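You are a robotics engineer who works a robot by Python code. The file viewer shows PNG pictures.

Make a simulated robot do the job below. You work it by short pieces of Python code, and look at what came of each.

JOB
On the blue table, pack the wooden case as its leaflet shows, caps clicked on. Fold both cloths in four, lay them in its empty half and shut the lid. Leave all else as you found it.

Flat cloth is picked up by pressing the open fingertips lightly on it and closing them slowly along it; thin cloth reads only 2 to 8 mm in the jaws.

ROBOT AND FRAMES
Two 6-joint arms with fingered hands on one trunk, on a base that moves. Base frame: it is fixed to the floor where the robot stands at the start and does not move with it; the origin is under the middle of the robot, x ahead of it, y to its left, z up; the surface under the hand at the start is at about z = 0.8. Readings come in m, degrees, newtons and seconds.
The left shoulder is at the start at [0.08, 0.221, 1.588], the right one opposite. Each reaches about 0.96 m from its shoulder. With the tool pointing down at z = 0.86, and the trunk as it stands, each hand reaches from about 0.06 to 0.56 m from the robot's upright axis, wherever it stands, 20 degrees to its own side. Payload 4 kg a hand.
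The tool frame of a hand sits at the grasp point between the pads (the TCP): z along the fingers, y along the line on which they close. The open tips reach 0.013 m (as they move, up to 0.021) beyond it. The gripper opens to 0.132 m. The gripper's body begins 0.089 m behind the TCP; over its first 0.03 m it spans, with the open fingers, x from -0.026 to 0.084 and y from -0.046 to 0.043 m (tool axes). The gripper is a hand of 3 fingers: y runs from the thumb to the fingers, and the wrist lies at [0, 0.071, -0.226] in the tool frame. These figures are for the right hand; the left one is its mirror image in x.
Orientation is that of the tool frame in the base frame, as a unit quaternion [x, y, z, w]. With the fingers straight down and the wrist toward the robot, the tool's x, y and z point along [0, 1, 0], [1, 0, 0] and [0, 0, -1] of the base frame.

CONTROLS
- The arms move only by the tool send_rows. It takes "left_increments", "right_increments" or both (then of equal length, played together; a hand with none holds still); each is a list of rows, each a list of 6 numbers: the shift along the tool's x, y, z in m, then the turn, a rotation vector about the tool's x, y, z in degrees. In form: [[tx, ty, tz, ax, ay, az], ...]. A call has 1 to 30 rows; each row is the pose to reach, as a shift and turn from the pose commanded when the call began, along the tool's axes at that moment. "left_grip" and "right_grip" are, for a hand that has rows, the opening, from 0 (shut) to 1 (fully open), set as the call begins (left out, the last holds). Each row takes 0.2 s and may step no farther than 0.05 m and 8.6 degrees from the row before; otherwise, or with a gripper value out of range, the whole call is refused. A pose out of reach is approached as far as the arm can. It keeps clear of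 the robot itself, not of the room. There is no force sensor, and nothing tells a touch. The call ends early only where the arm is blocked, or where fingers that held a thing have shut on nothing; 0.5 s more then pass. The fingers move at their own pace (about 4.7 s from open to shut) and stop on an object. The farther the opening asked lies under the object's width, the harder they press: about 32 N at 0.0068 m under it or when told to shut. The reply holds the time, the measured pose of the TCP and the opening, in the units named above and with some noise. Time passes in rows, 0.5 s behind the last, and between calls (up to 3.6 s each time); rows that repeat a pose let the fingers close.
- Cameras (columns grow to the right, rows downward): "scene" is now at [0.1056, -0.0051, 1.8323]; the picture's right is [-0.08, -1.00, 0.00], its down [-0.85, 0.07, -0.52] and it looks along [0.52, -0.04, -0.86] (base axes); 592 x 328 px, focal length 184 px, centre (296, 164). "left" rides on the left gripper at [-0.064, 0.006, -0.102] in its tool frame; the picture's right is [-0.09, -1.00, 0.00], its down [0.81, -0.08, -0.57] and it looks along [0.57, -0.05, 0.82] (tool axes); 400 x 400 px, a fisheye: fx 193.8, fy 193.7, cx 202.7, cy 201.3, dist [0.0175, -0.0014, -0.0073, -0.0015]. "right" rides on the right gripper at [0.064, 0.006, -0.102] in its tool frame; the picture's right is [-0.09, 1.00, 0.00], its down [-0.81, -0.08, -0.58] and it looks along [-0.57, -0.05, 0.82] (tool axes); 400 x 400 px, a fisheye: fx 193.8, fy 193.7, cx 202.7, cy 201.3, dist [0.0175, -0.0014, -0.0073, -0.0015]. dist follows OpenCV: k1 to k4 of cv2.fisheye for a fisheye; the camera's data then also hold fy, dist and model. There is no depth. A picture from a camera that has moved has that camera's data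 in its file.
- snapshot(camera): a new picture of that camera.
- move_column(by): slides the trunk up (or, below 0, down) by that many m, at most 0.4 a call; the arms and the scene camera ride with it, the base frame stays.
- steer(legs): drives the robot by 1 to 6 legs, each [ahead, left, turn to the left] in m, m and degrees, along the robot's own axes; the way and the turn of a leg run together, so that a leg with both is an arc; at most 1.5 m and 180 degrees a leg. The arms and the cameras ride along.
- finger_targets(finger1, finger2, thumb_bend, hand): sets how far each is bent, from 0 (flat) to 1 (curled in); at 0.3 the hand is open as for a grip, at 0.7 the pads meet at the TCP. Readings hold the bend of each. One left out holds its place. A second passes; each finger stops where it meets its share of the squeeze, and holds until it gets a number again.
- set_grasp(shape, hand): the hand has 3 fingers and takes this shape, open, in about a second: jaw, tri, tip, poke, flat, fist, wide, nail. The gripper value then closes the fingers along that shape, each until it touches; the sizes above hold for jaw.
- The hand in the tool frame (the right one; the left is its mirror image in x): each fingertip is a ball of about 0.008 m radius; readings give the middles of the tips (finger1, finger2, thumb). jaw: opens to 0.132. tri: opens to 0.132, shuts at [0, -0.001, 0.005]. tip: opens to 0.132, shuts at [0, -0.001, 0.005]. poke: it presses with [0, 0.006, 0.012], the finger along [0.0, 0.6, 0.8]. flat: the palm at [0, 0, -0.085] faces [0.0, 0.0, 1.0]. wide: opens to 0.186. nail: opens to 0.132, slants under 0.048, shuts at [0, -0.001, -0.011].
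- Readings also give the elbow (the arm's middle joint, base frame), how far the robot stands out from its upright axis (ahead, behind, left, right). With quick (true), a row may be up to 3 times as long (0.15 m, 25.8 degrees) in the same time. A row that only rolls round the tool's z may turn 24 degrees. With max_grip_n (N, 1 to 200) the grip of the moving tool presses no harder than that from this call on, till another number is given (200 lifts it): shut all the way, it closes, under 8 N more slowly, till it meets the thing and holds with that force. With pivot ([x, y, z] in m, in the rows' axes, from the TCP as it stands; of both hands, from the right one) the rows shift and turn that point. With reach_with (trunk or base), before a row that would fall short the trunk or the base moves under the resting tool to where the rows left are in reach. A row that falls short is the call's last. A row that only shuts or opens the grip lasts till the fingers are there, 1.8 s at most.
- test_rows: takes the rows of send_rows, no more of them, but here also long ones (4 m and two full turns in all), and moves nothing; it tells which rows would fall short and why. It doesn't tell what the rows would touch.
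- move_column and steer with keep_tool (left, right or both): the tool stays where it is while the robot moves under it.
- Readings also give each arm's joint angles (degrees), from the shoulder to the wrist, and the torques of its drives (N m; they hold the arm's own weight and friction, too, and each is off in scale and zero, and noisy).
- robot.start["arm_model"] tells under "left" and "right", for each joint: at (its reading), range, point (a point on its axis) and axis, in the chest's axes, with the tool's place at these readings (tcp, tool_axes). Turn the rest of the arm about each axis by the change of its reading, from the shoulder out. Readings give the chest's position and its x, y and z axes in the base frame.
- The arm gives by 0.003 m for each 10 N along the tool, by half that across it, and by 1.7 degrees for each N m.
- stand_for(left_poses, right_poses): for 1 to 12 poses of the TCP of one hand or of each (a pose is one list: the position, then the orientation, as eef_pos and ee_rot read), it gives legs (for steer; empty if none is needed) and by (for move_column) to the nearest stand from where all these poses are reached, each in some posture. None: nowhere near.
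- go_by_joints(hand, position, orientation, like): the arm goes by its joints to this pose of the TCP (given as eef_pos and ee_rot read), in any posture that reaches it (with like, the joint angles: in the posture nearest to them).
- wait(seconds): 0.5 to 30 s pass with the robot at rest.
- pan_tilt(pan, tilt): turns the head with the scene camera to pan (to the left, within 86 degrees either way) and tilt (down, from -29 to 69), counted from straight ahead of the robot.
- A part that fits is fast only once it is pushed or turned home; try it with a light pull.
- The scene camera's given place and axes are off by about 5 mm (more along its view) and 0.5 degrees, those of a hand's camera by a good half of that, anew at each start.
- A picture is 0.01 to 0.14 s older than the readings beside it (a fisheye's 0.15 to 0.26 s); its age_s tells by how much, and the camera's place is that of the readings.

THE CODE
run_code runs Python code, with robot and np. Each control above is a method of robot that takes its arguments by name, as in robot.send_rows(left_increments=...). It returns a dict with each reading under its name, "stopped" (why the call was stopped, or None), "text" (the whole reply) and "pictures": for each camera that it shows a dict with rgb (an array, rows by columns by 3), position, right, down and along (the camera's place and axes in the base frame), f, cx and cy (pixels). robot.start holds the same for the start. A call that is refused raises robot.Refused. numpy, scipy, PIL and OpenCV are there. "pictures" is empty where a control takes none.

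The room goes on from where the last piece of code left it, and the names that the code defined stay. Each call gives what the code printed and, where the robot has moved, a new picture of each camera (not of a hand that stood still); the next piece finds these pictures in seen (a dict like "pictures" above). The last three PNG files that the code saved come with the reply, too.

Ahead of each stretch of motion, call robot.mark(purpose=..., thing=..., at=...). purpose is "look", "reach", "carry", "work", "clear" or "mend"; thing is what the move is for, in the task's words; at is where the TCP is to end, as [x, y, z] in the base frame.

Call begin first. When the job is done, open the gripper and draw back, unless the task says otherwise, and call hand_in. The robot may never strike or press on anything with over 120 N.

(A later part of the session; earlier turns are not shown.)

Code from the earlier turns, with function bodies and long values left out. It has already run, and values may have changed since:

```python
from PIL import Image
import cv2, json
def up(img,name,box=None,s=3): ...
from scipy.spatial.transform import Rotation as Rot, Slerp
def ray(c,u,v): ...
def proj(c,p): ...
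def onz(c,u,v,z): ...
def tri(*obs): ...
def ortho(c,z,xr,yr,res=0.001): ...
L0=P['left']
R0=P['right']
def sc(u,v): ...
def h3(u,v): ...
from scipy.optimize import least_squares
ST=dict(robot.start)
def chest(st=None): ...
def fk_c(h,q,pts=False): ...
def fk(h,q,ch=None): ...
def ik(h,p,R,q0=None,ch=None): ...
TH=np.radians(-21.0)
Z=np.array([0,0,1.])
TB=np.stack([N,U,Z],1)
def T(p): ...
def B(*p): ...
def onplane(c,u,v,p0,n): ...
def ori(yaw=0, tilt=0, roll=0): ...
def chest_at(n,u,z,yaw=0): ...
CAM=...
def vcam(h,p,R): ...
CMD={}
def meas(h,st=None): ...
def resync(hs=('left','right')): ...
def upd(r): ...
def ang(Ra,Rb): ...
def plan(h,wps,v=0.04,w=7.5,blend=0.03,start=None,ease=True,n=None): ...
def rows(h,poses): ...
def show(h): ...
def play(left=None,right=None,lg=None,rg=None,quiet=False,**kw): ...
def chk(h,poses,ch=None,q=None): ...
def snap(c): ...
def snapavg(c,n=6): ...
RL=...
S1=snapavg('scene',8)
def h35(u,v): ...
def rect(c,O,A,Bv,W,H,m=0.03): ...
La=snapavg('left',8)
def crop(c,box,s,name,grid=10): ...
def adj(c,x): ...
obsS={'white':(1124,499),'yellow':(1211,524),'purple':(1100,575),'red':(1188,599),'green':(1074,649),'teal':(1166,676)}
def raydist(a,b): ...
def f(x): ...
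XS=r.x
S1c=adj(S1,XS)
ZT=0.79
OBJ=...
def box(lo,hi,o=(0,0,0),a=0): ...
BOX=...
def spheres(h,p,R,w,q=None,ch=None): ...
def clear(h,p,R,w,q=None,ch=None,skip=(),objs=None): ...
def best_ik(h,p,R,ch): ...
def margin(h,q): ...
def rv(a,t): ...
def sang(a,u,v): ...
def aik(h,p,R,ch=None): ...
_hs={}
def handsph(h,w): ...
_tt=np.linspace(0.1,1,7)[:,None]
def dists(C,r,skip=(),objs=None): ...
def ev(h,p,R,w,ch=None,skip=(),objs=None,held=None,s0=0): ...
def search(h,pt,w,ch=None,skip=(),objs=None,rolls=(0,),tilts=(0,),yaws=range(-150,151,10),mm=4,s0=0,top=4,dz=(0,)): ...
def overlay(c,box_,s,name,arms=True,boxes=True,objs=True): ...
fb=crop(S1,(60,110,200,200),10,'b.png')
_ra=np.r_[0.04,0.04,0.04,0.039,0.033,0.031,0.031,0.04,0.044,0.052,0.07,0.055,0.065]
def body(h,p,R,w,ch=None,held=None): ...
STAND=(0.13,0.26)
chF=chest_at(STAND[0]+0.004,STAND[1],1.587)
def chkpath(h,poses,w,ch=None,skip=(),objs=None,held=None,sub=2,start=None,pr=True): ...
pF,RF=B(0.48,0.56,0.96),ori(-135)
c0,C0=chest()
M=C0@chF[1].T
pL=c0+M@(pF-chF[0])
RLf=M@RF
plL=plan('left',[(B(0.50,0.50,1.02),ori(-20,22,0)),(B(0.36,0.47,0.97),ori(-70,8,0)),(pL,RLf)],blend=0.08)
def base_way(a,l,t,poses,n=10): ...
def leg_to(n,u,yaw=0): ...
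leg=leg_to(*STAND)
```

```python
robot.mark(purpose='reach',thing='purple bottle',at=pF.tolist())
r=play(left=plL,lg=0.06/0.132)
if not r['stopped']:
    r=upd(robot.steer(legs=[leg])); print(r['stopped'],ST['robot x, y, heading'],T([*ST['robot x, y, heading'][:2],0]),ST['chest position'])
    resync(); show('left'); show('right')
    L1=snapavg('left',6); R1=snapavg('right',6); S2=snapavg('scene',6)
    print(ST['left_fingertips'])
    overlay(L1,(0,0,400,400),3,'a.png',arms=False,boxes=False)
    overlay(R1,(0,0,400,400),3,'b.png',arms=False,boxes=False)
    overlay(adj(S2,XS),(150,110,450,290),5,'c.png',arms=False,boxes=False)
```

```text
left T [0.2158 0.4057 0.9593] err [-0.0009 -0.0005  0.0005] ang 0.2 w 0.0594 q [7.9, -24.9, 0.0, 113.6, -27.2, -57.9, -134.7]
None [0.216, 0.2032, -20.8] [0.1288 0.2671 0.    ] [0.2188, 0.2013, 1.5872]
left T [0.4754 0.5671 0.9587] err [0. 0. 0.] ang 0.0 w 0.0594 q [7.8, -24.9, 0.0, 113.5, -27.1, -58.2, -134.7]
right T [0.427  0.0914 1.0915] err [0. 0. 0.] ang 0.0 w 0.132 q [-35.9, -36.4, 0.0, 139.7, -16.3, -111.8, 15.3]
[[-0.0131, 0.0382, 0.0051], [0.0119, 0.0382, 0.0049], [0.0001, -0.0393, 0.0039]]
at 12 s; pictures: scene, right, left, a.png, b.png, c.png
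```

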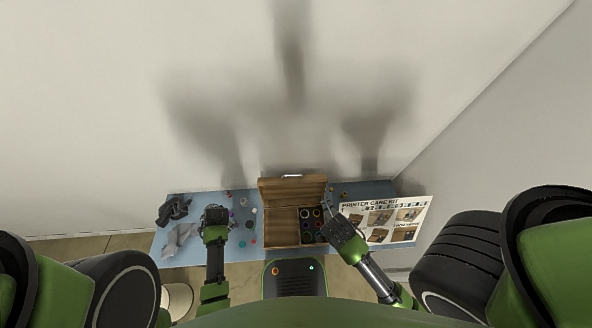

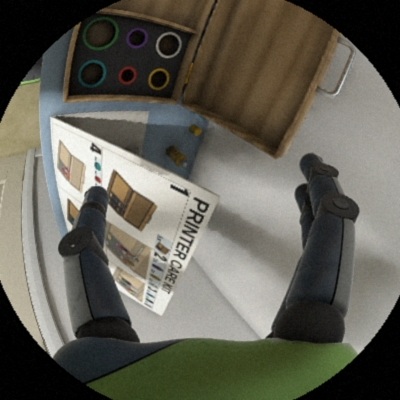

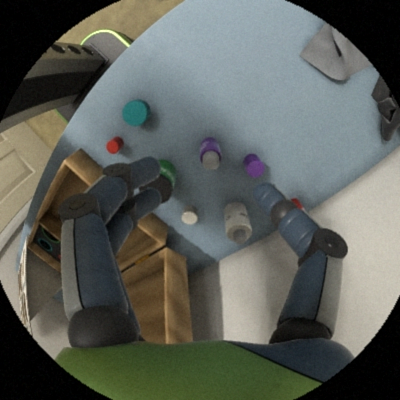

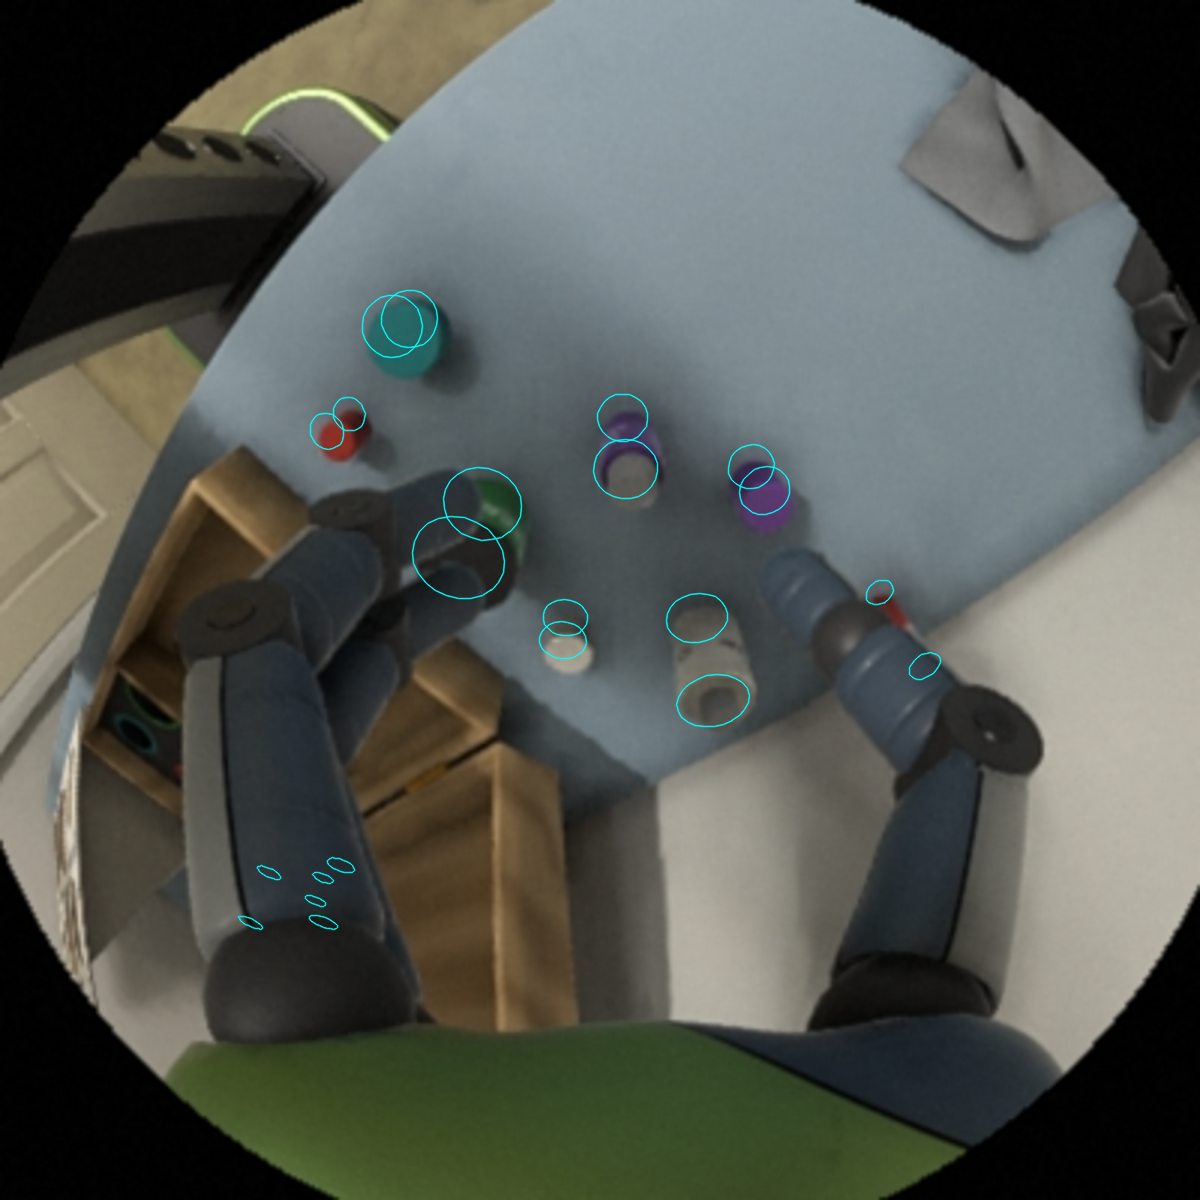

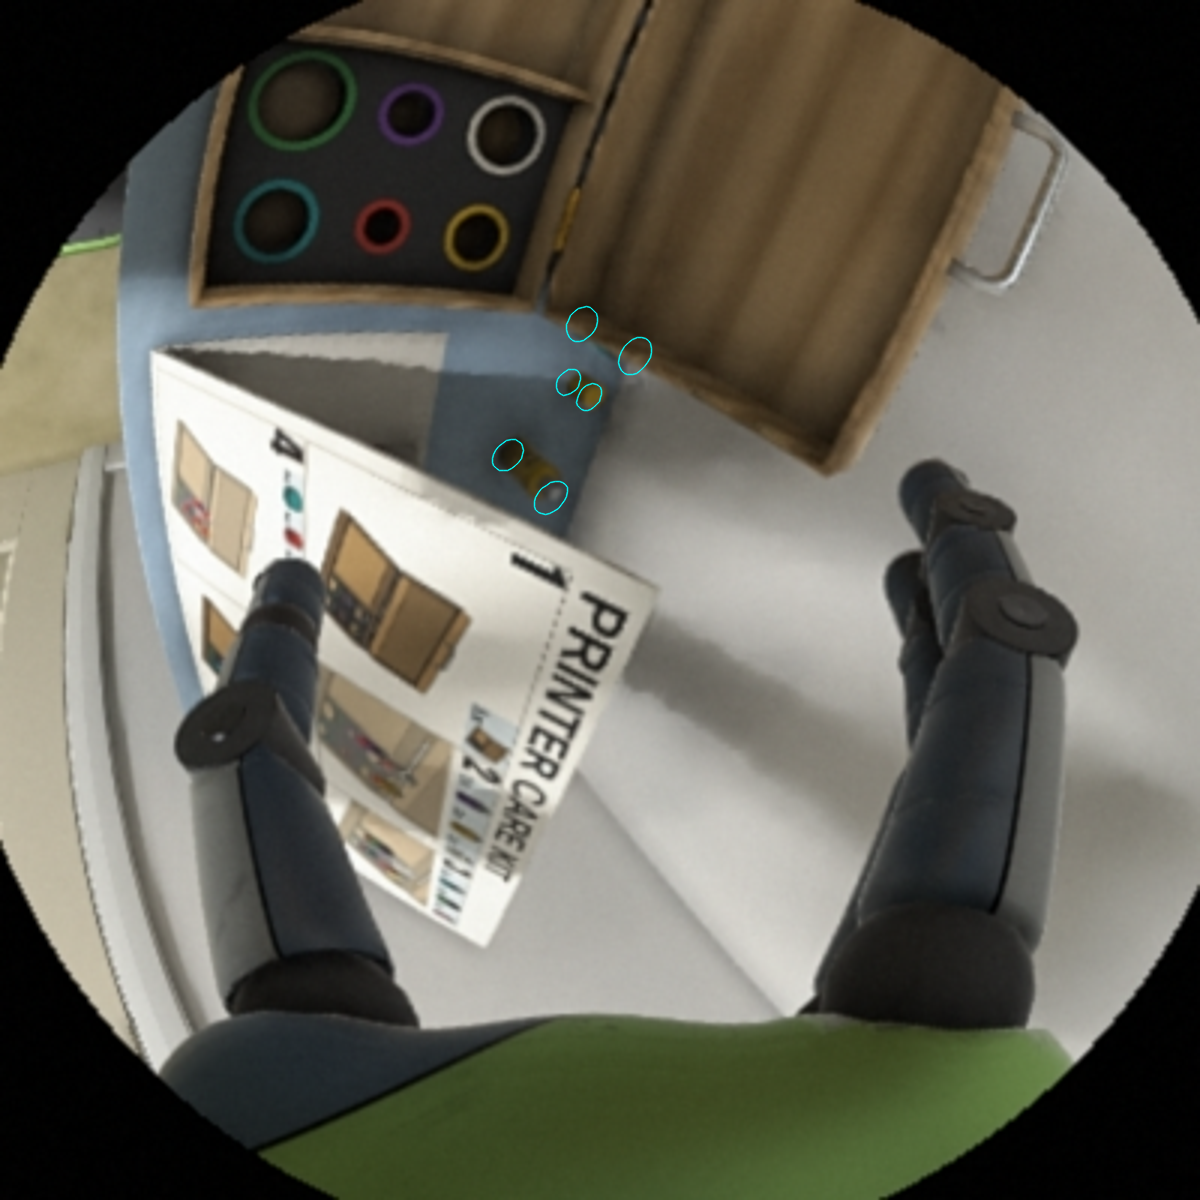

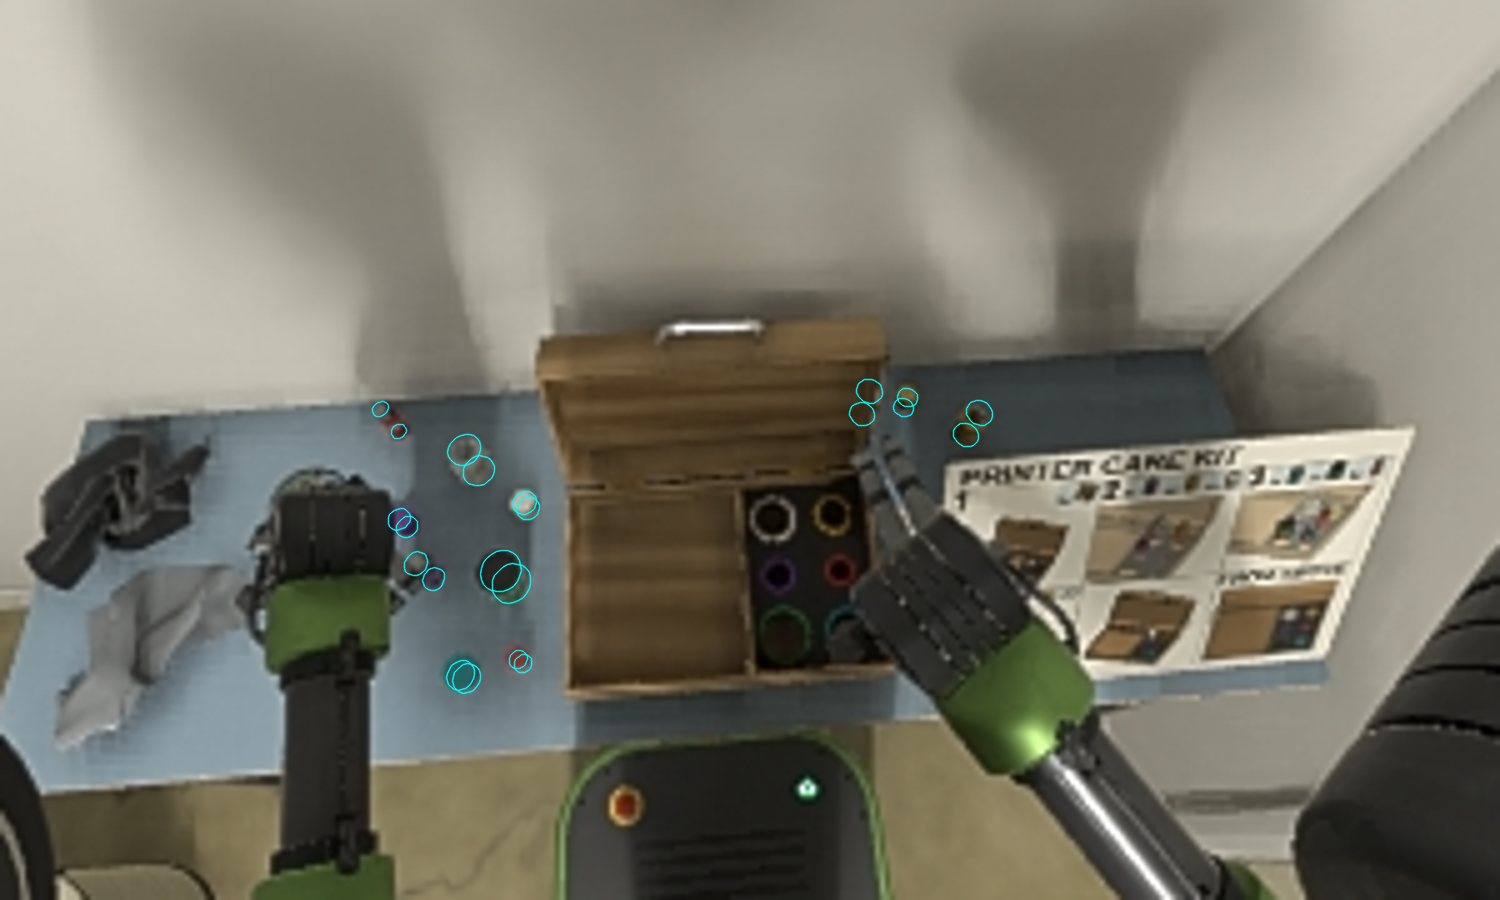

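```python
def tipview(c,h,box_,s,name,tips=None,pose=None):
    p,R=pose or CMD[h]; f=crop(c,box_,s,name); a=np.array(Image.open(name)); t=np.linspace(0,6.29,40)[:,None]
    for tp in (tips or ST[h+'_fingertips']):
        cc=p+R@np.array(tp); d=cc-c['position']; d/=np.linalg.norm(d); e1=np.cross(d,[0,1,0.1]); e1/=np.linalg.norm(e1); e2=np.cross(d,e1)
        uv=(proj(c,cc+0.008*(np.cos(t)*e1+np.sin(t)*e2))-box_[:2]+.5)*s-.5
        for x in uv: cv2.circle(a,tuple(int(round(k)) for k in x),1,(255,255,0),-1)
    Image.fromarray(a).save(name); return f
fL1=tipview(L1,'left',(95,85,315,255),7,'a.png')
fR1=tipview(R1,'right',(60,10,350,220),5,'b.png')
fS2=crop(S2,(215,165,365,255),10,'c.png')
def toolcam(h,c=None):
    o=dict(L0); o['position']=CAM[h][0]; o['right'],o['down'],o['along']=CAM[h][1]; return o
for nm,uv,x in [('fing knuckle',(240,615),-0.024),('fing mid',(350,515),-0.021),('thumb knuckle',(990,728),-0.012),('thumb mid',(850,638),-0.009),('fing base',(310,990),-0.024),('thumb base',(900,1000),-0.012),('open fk',(210,625),-0.024),('open fmid',(250,515),-0.021)]:
    print(nm,onplane(toolcam('left'),*h3(*uv),np.array([x,0,0]),np.array([1.,0,0])))
```

```text
fing knuckle [-0.024   0.0482 -0.0527]
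fing mid [-0.021   0.0462 -0.0198]
thumb knuckle [-0.012  -0.0561 -0.0523]
thumb mid [-0.009  -0.0405 -0.0277]
fing base [-0.024   0.0232 -0.0928]
thumb base [-0.012  -0.0263 -0.0895]
open fk [-0.024   0.0514 -0.0552]
open fmid [-0.021   0.0657 -0.0212]
at 12 s; pictures: a.png, b.png, c.png
```

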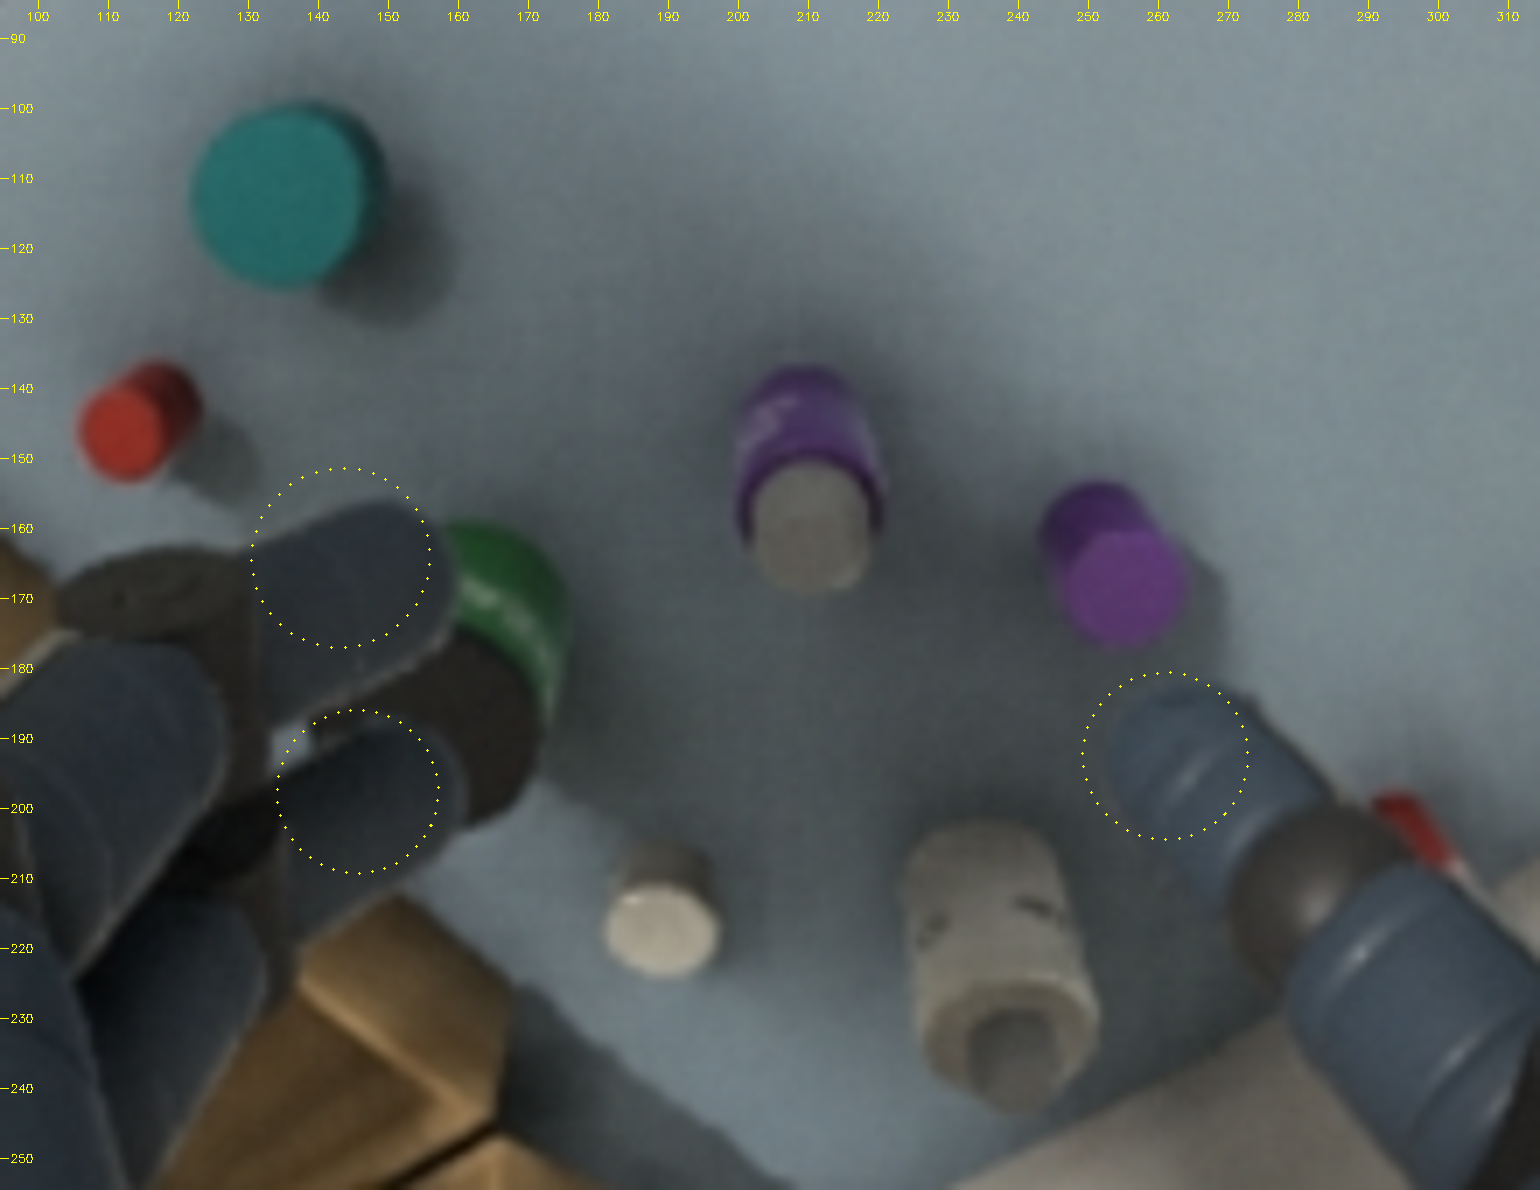

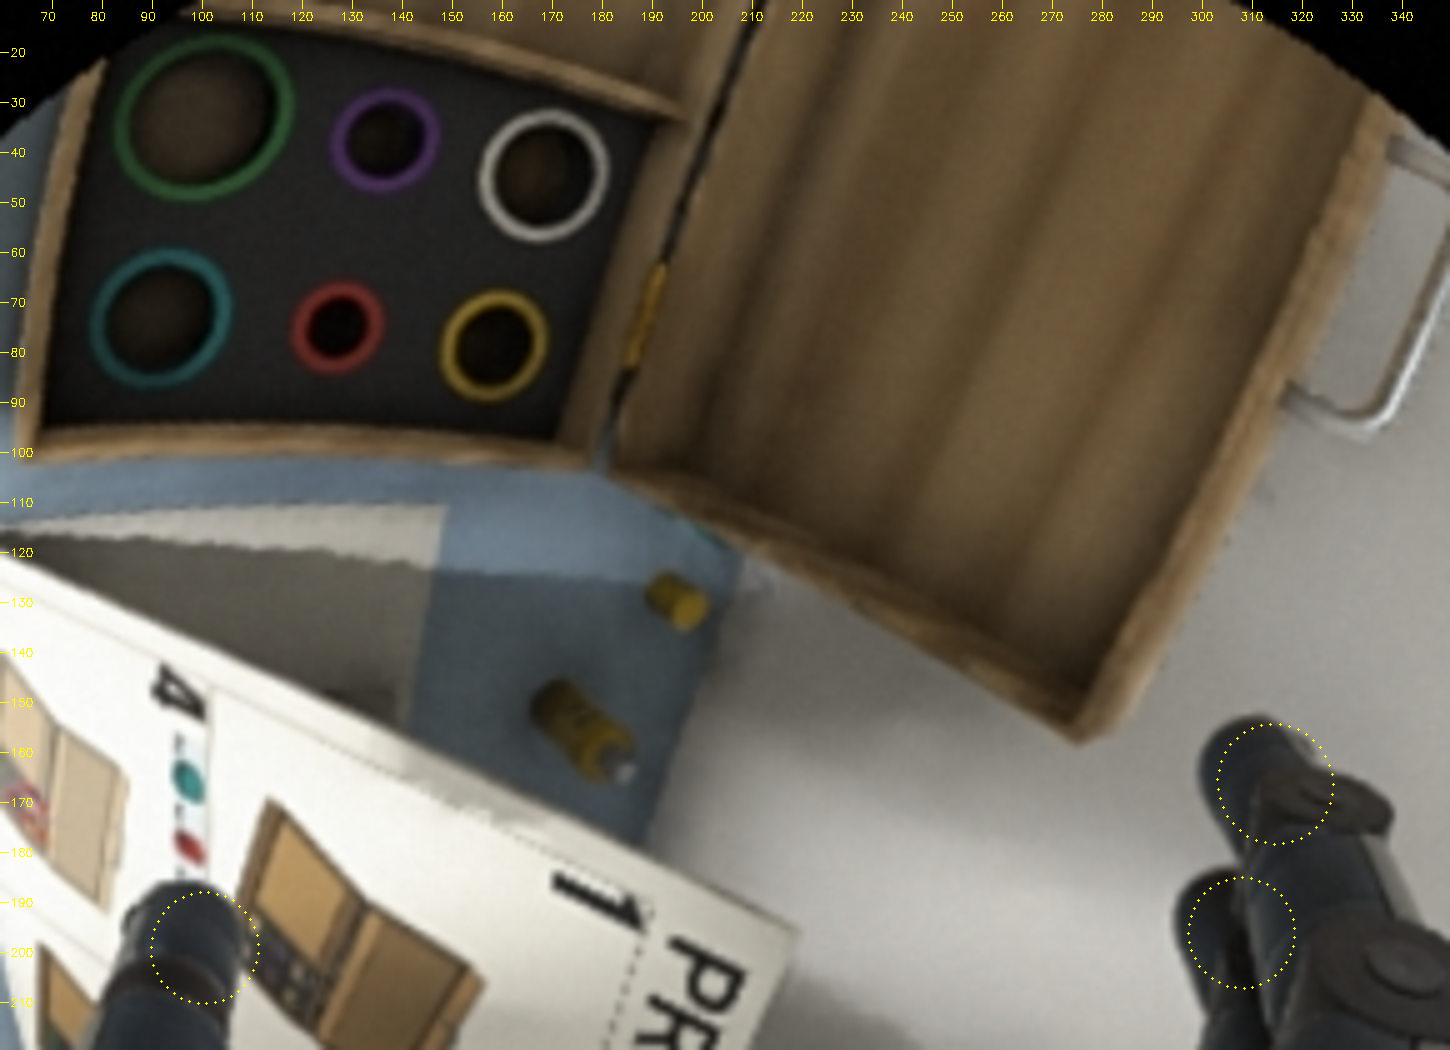

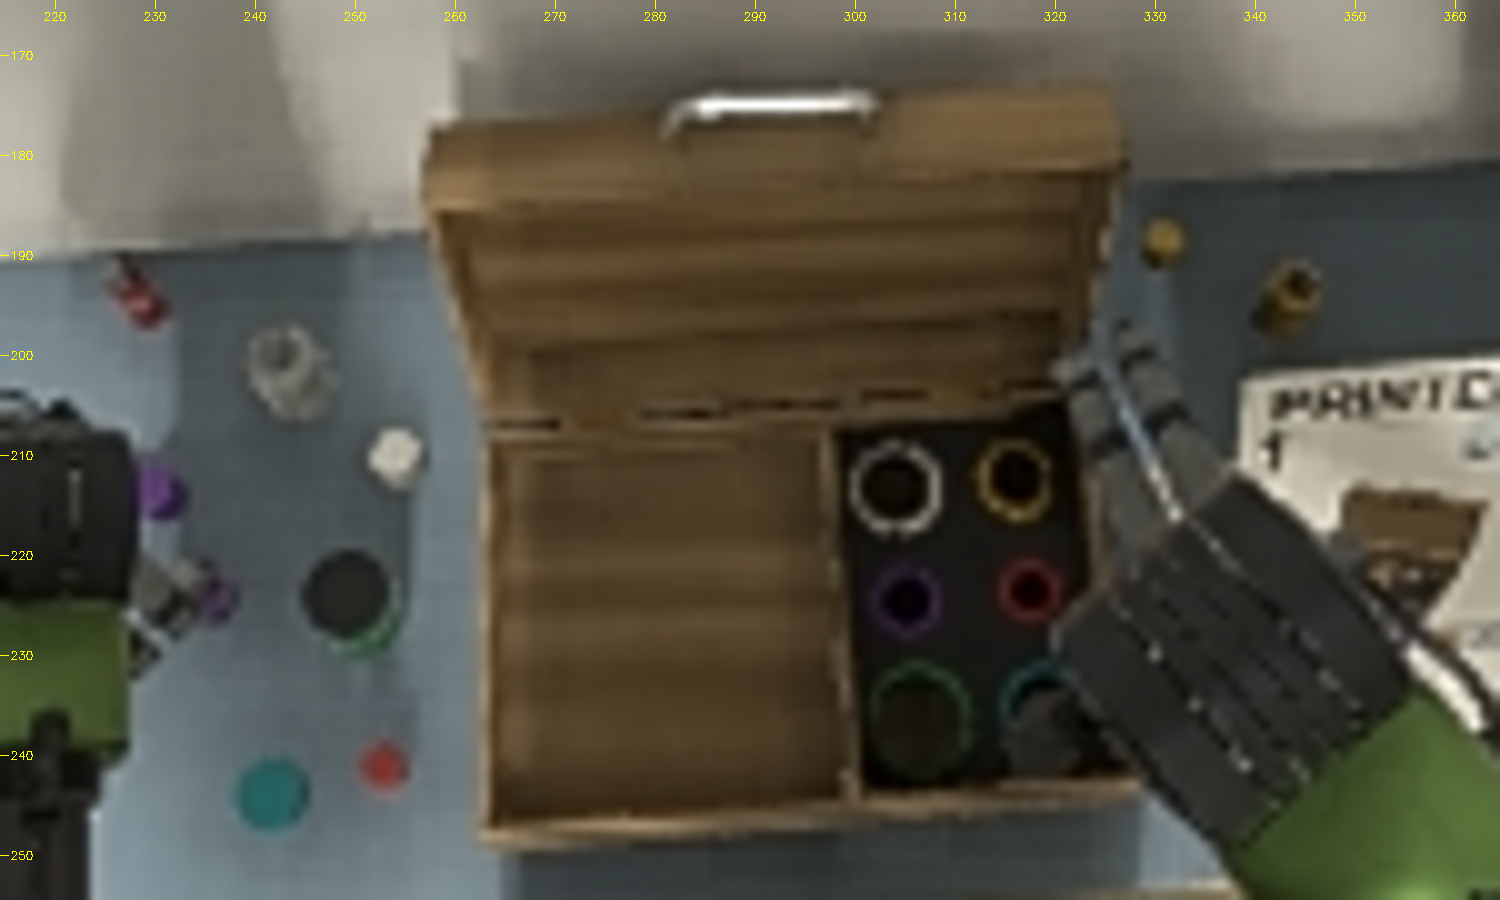

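```python
def handsph(h,w):
    k=(h,round(w,3),2)
    if k not in _hs:
        s=1 if h=='right' else -1; S=[]; yt=w/2+0.008; yk=0.053-0.12*(0.075-yt); ym=min(yt+0.011,0.5*(yt+0.075)-0.006)
        for x,sy in((0.012,1),(-0.012,1),(0,-1)):
            e=0 if sy>0 else 0.003
            S+=[(x,sy*yt,0.005,0.008),(x,sy*(yt+ym)/2,-0.008,0.009),(x,sy*ym,-0.021,0.0105),(x,sy*((ym+yk+e)/2),-0.037,0.011),(x,sy*(yk+e),-0.053,0.013),(x,sy*(yk+e+0.027)/2,-0.071,0.013),(x,sy*0.027,-0.088,0.015)]
        for x in(-0.01,0.01):
            for y in(-0.026,0,0.026):
                for z in(-0.103,-0.125): S.append((x,y,z,0.019))
        S+=[(s*0.042,0.005,-0.112,0.017),(s*0.066,0.005,-0.108,0.019),(0,0.008,-0.145,0.037),(0,0.0257,-0.172,0.039),(0,0.048,-0.2,0.039)]
        _hs[k]=np.array(S)
    return _hs[k]
fa=lambda u,v:(180+(u+.5)/6-.5,110+(v+.5)/6-.5)
fS1=lambda u,v:(150+(u+.5)/8-.5,125+(v+.5)/8-.5)
OBS=[]  # cam, type, stand, name, uv, sigma
def ob(c,ty,st,f,d,s=0.5):
    for k,v in d.items(): OBS.append((c,ty,st,k,np.array(f(*v)),s))
ob(La,'left',0,fa,dict(wcap=(672,183),rcap=(1070,546),gtop=(862,449),wtop=(381,283),pcap=(448,527),ptop=(636,627),tcap=(958,675)))
ob(L1,'left',1,fL1,dict(tcap=(277,197),rcap=(122,434),ptop=(812,535),pcap=(1124,588),wcap=(661,931),wtop=(1017,1078)))
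ob(S1,'scene',0,fS1,{'H'+k:v for k,v in obsS.items()},0.3)
ob(S1,'scene',0,fS1,dict(wcap=(806,368),rcap=(716,551),gtop=(733,433),wtop=(753,267),ycap=(1391,405)),0.35)
ob(S2,'scene',1,fS2,dict(Hwhite=(896,487),Hyellow=(1016,479),Hpurple=(907,600),Hred=(1029,591),Hgreen=(918,715),wcap=(395,455),rcap=(381,766),tcap=(271,795),gtop=(345,593),wtop=(278,353),ycap=(1164,239),ytop=(1298,283)),0.3)
h3b=lambda u,v:((u+.5)/3-.5,(v+.5)/3-.5); h35b=lambda u,v:((u+.5)/3.5-.5,(v+.5)/3.5-.5)
ob(R0,'right',0,h3b,dict(Hwhite=(332,323),Hyellow=(315,446),Hpurple=(223,314),Hred=(208,440),Hgreen=(122,312),Hteal=(108,437),ytop=(452,748)),0.8)
ob(RL,'right',0,h35b,dict(Hwhite=(843,143),Hyellow=(786,216),Hpurple=(795,80),Hred=(731,157),Hteal=(663,91)),0.6)
ob(R1,'right',1,fR1,dict(Hwhite=(544,175),Hyellow=(494,346),Hpurple=(385,140),Hred=(338,328),Hgreen=(204,117),Hteal=(161,318),ycap=(689,611),ytop=(624,771)))
TIPOBS=[]
for h,tips,off in(('left',ST['left_fingertips'],(3.7,2.8)),('right',ST['right_fingertips'],(-3.4,-1.6))):
    c=dict(L1 if h=='left' else R1); p,R=CMD[h]
    for tp in tips: TIPOBS.append((c,h,p+R@np.array(tp),proj(c,p+R@np.array(tp))+off))
XC={'left':np.zeros(6),'right':np.zeros(6),'scene':XS.copy()}; DST={0:np.zeros(3)}; PTS={}; CUR=1
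def mv(c,d):
    o=dict(c); Rz=rv(Z,d[2]); o['position']=Rz@c['position']+np.array([d[0],d[1],0])
    for k in('right','down','along'): o[k]=Rz@c[k]
    return o
def BA():
    names=sorted({o[3] for o in OBS}); sts=sorted({o[2] for o in OBS}-{CUR})
    for n in names:
        if n not in PTS: PTS[n]=tri(*[(adj(o[0],XC[o[1]]),*o[4]) for o in OBS if o[3]==n])[0]
    cams={id(o[0]):o[:3] for o in OBS}; ids=[i for i in cams if cams[i][1]!='scene']
    x0=np.r_[XC['left'],XC['right'],XC['scene'],np.concatenate([DST.get(s,np.zeros(3)) for s in sts]),np.zeros(6*len(ids)),np.concatenate([PTS[n] for n in names])]
    a=18+3*len(sts); b=a+6*len(ids)
    def un(x): return {'left':x[:6],'right':x[6:12],'scene':x[12:18]},dict(zip(sts,x[18:a].reshape(-1,3))),dict(zip(ids,x[a:b].reshape(-1,6))),dict(zip(names,x[b:].reshape(-1,3)))
    def f(x):
        X,D,E,Pn=un(x); cc={}
        for i,(c,ty,st) in cams.items():
            c2=adj(c,X[ty]+E.get(i,0)); cc[i]=mv(c2,D[st]) if st!=CUR else c2
        r=[(proj(cc[id(o[0])],Pn[o[3]])-o[4])/o[5] for o in OBS]
        r+=[(proj(adj(c,X[h]),p)-uv)/0.8 for c,h,p,uv in TIPOBS]
        r+=[X[h]/np.r_[.003,.003,.004,.005,.005,.005] for h in('left','right')]+[X['scene']/np.r_[.005,.005,.008,.009,.009,.009]]
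        r+=[D[s]/np.r_[.002,.002,.003] for s in sts]+[E[i]/np.r_[.0004,.0004,.0004,.001,.001,.001] for i in ids]
        return np.concatenate(r)
    r=least_squares(f,x0,x_scale=0.003,loss='soft_l1',f_scale=2); X,D,E,Pn=un(r.x); XC.update(X); DST.update(D); PTS.update(Pn)
    cov=np.linalg.inv(r.jac.T@r.jac); sd=np.sqrt(np.diag(cov))[b:].reshape(-1,3)
    print('rms',np.sqrt(np.mean(r.fun**2)).round(2),{k:v.round(4) for k,v in X.items()},D)
    for n,s in zip(names,sd): print(n,T(Pn[n]).round(4),(s*1000).round(1))
    res=r.fun[:2*len(OBS)].reshape(-1,2)
    print('large',[(o[1],o[2],o[3],(e*o[5]).round(1).tolist()) for o,e in zip(OBS,res) if np.abs(e).max()>2])
BA()
```

```text
rms 0.31 {'left': array([-0.0026, -0.002 ,  0.0005, -0.0013, -0.0002,  0.0025]), 'right': array([ 0.0026,  0.0007,  0.0001, -0.0029,  0.0016,  0.0005]), 'scene': array([0.0019, 0.0003, 0.0041, 0.0016, 0.0071, 0.0002])} {0: array([-0.0002,  0.0006,  0.0007])}
Hgreen [0.4049 0.1855 0.8265] [1.2 1.3 3. ]
Hpurple [0.4638 0.1856 0.8264] [1.2 1.3 2.1]
Hred [0.4641 0.1197 0.8263] [1.2 1.3 2. ]
Hteal [0.4046 0.1198 0.8258] [1.2 1.3 1.9]
Hwhite [0.5237 0.1858 0.8262] [1.4 1.3 2.3]
Hyellow [0.5239 0.1196 0.8261] [1.3 1.3 2.2]
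gtop [0.484  0.4769 0.8481] [1.  1.3 3. ]
pcap [0.5547 0.5913 0.8239] [1.1 0.8 2.4]
ptop [0.4963 0.5582 0.8567] [0.7 0.7 1.9]
rcap [0.4031 0.4612 0.8189] [0.9 1.  1.8]
tcap [0.3941 0.5179 0.816 ] [0.9 0.9 2.2]
wcap [0.5655 0.4604 0.8172] [0.9 0.9 2.2]
wtop [0.6137 0.5186 0.8651] [1.1 0.8 1.9]
ycap [0.6595 0.0121 0.8246] [2.7 2.8 4.5]
ytop [ 0.6113 -0.0479  0.8673] [1.6 2.8 3.5]
large []
at 12 s; pictures: none, as the robot has not moved
```

```python
def cal(c,ty,st=None):
    o=adj(c,XC[ty]); return o if st is None or st==CUR else mv(o,DST[st])
L1c=cal(L1,'left');Lac=cal(La,'left',0);R1c=cal(R1,'right')
def rad(c,f,name,pts,z=None):
    P0=PTS[name]; return np.mean([np.linalg.norm((onz(c,*f(*a),z or P0[2])-P0)[:2]) for a in pts]).round(4)
print('tcap',rad(L1c,fL1,'tcap',[(191,197),(364,197),(277,289)]),'rcap',rad(L1c,fL1,'rcap',[(79,434),(165,434),(122,482)]),'pcap',rad(L1c,fL1,'pcap',[(1061,588),(1187,588),(1124,648)]),'wcap',rad(L1c,fL1,'wcap',[(605,931),(718,931),(661,977),(661,886)]))
print('pneck',rad(L1c,fL1,'ptop',[(751,530),(873,530)]),'pbody',rad(L1c,fL1,'ptop',[(737,505),(883,505)],0.845),'wneck',rad(L1c,fL1,'wtop',[(968,1070),(1063,1070)]),'wbody',rad(L1c,fL1,'wtop',[(921,1035),(1099,1035)],0.85),'g',rad(Lac,fa,'gtop',[(783,449),(941,449),(862,529)]))
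for k,pts in dict(Hwhite=[(495,175),(592,175),(544,126),(544,226)],Hyellow=[(456,346),(532,346),(494,306),(494,386)],Hpurple=[(347,140),(423,140),(385,105),(385,176)],Hred=[(308,328),(368,328),(338,298),(338,358)],Hteal=[(106,318),(215,318),(161,264),(161,372)],Hgreen=[(131,117),(277,117),(204,50),(204,184)]).items(): print(k,rad(R1c,fR1,k,pts))
def basez(c,f,name,a,r):
    o,d=ray(c,*f(*a)); P0=PTS[name]; zs=np.linspace(0.77,0.812,421); q=o+d*((zs-o[2])/d[2])[:,None]; e=np.linalg.norm(q[:,:2]-P0[:2],axis=1)-r; return zs[np.argmin(np.abs(e))].round(4)
print(basez(L1c,fL1,'ptop',(803,367),0.012),basez(L1c,fL1,'wtop',(975,820),0.0175),basez(L1c,fL1,'wcap',(668,840),0.0115),basez(L1c,fL1,'pcap',(1083,485),0.012),basez(L1c,fL1,'rcap',(188,373),0.0085),basez(Lac,fa,'ptop',(663,503),0.012),basez(Lac,fa,'pcap',(477,466),0.012),basez(Lac,fa,'tcap',(952,601),0.016))
ZT=0.794
def setobj(k,pt,r,z1=None): t=T(PTS[pt]); OBJ[k]=[t[0],t[1],r,ZT,z1 or t[2]]
setobj('purple','ptop',0.012);setobj('white','wtop',0.0175);setobj('green','gtop',0.021);setobj('purplecap','pcap',0.012);setobj('redcap','rcap',0.0085);setobj('tealcap','tcap',0.016);setobj('whitecap','wcap',0.0115);setobj('yellow','ytop',0.015);setobj('yellowcap','ycap',0.0115)
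overlay(L1c,(95,85,315,255),7,'a.png',arms=False,boxes=False); overlay(Lac,(180,110,390,260),7,'b.png',arms=False,boxes=False); overlay(R1c,(40,0,360,230),4,'c.png',arms=False)
```

```text
tcap 0.0171 rcap 0.0098 pcap 0.013 wcap 0.0135
pneck 0.0099 pbody 0.0124 wneck 0.0103 wbody 0.02 g 0.0224
Hwhite 0.0189
Hyellow 0.0153
Hpurple 0.0126
Hred 0.0106
Hteal 0.0177
Hgreen 0.0226
0.7996 0.7969 0.7968 0.7974 0.7968 0.7986 0.7997 0.7968
at 12 s; pictures: a.png, b.png, c.png
```

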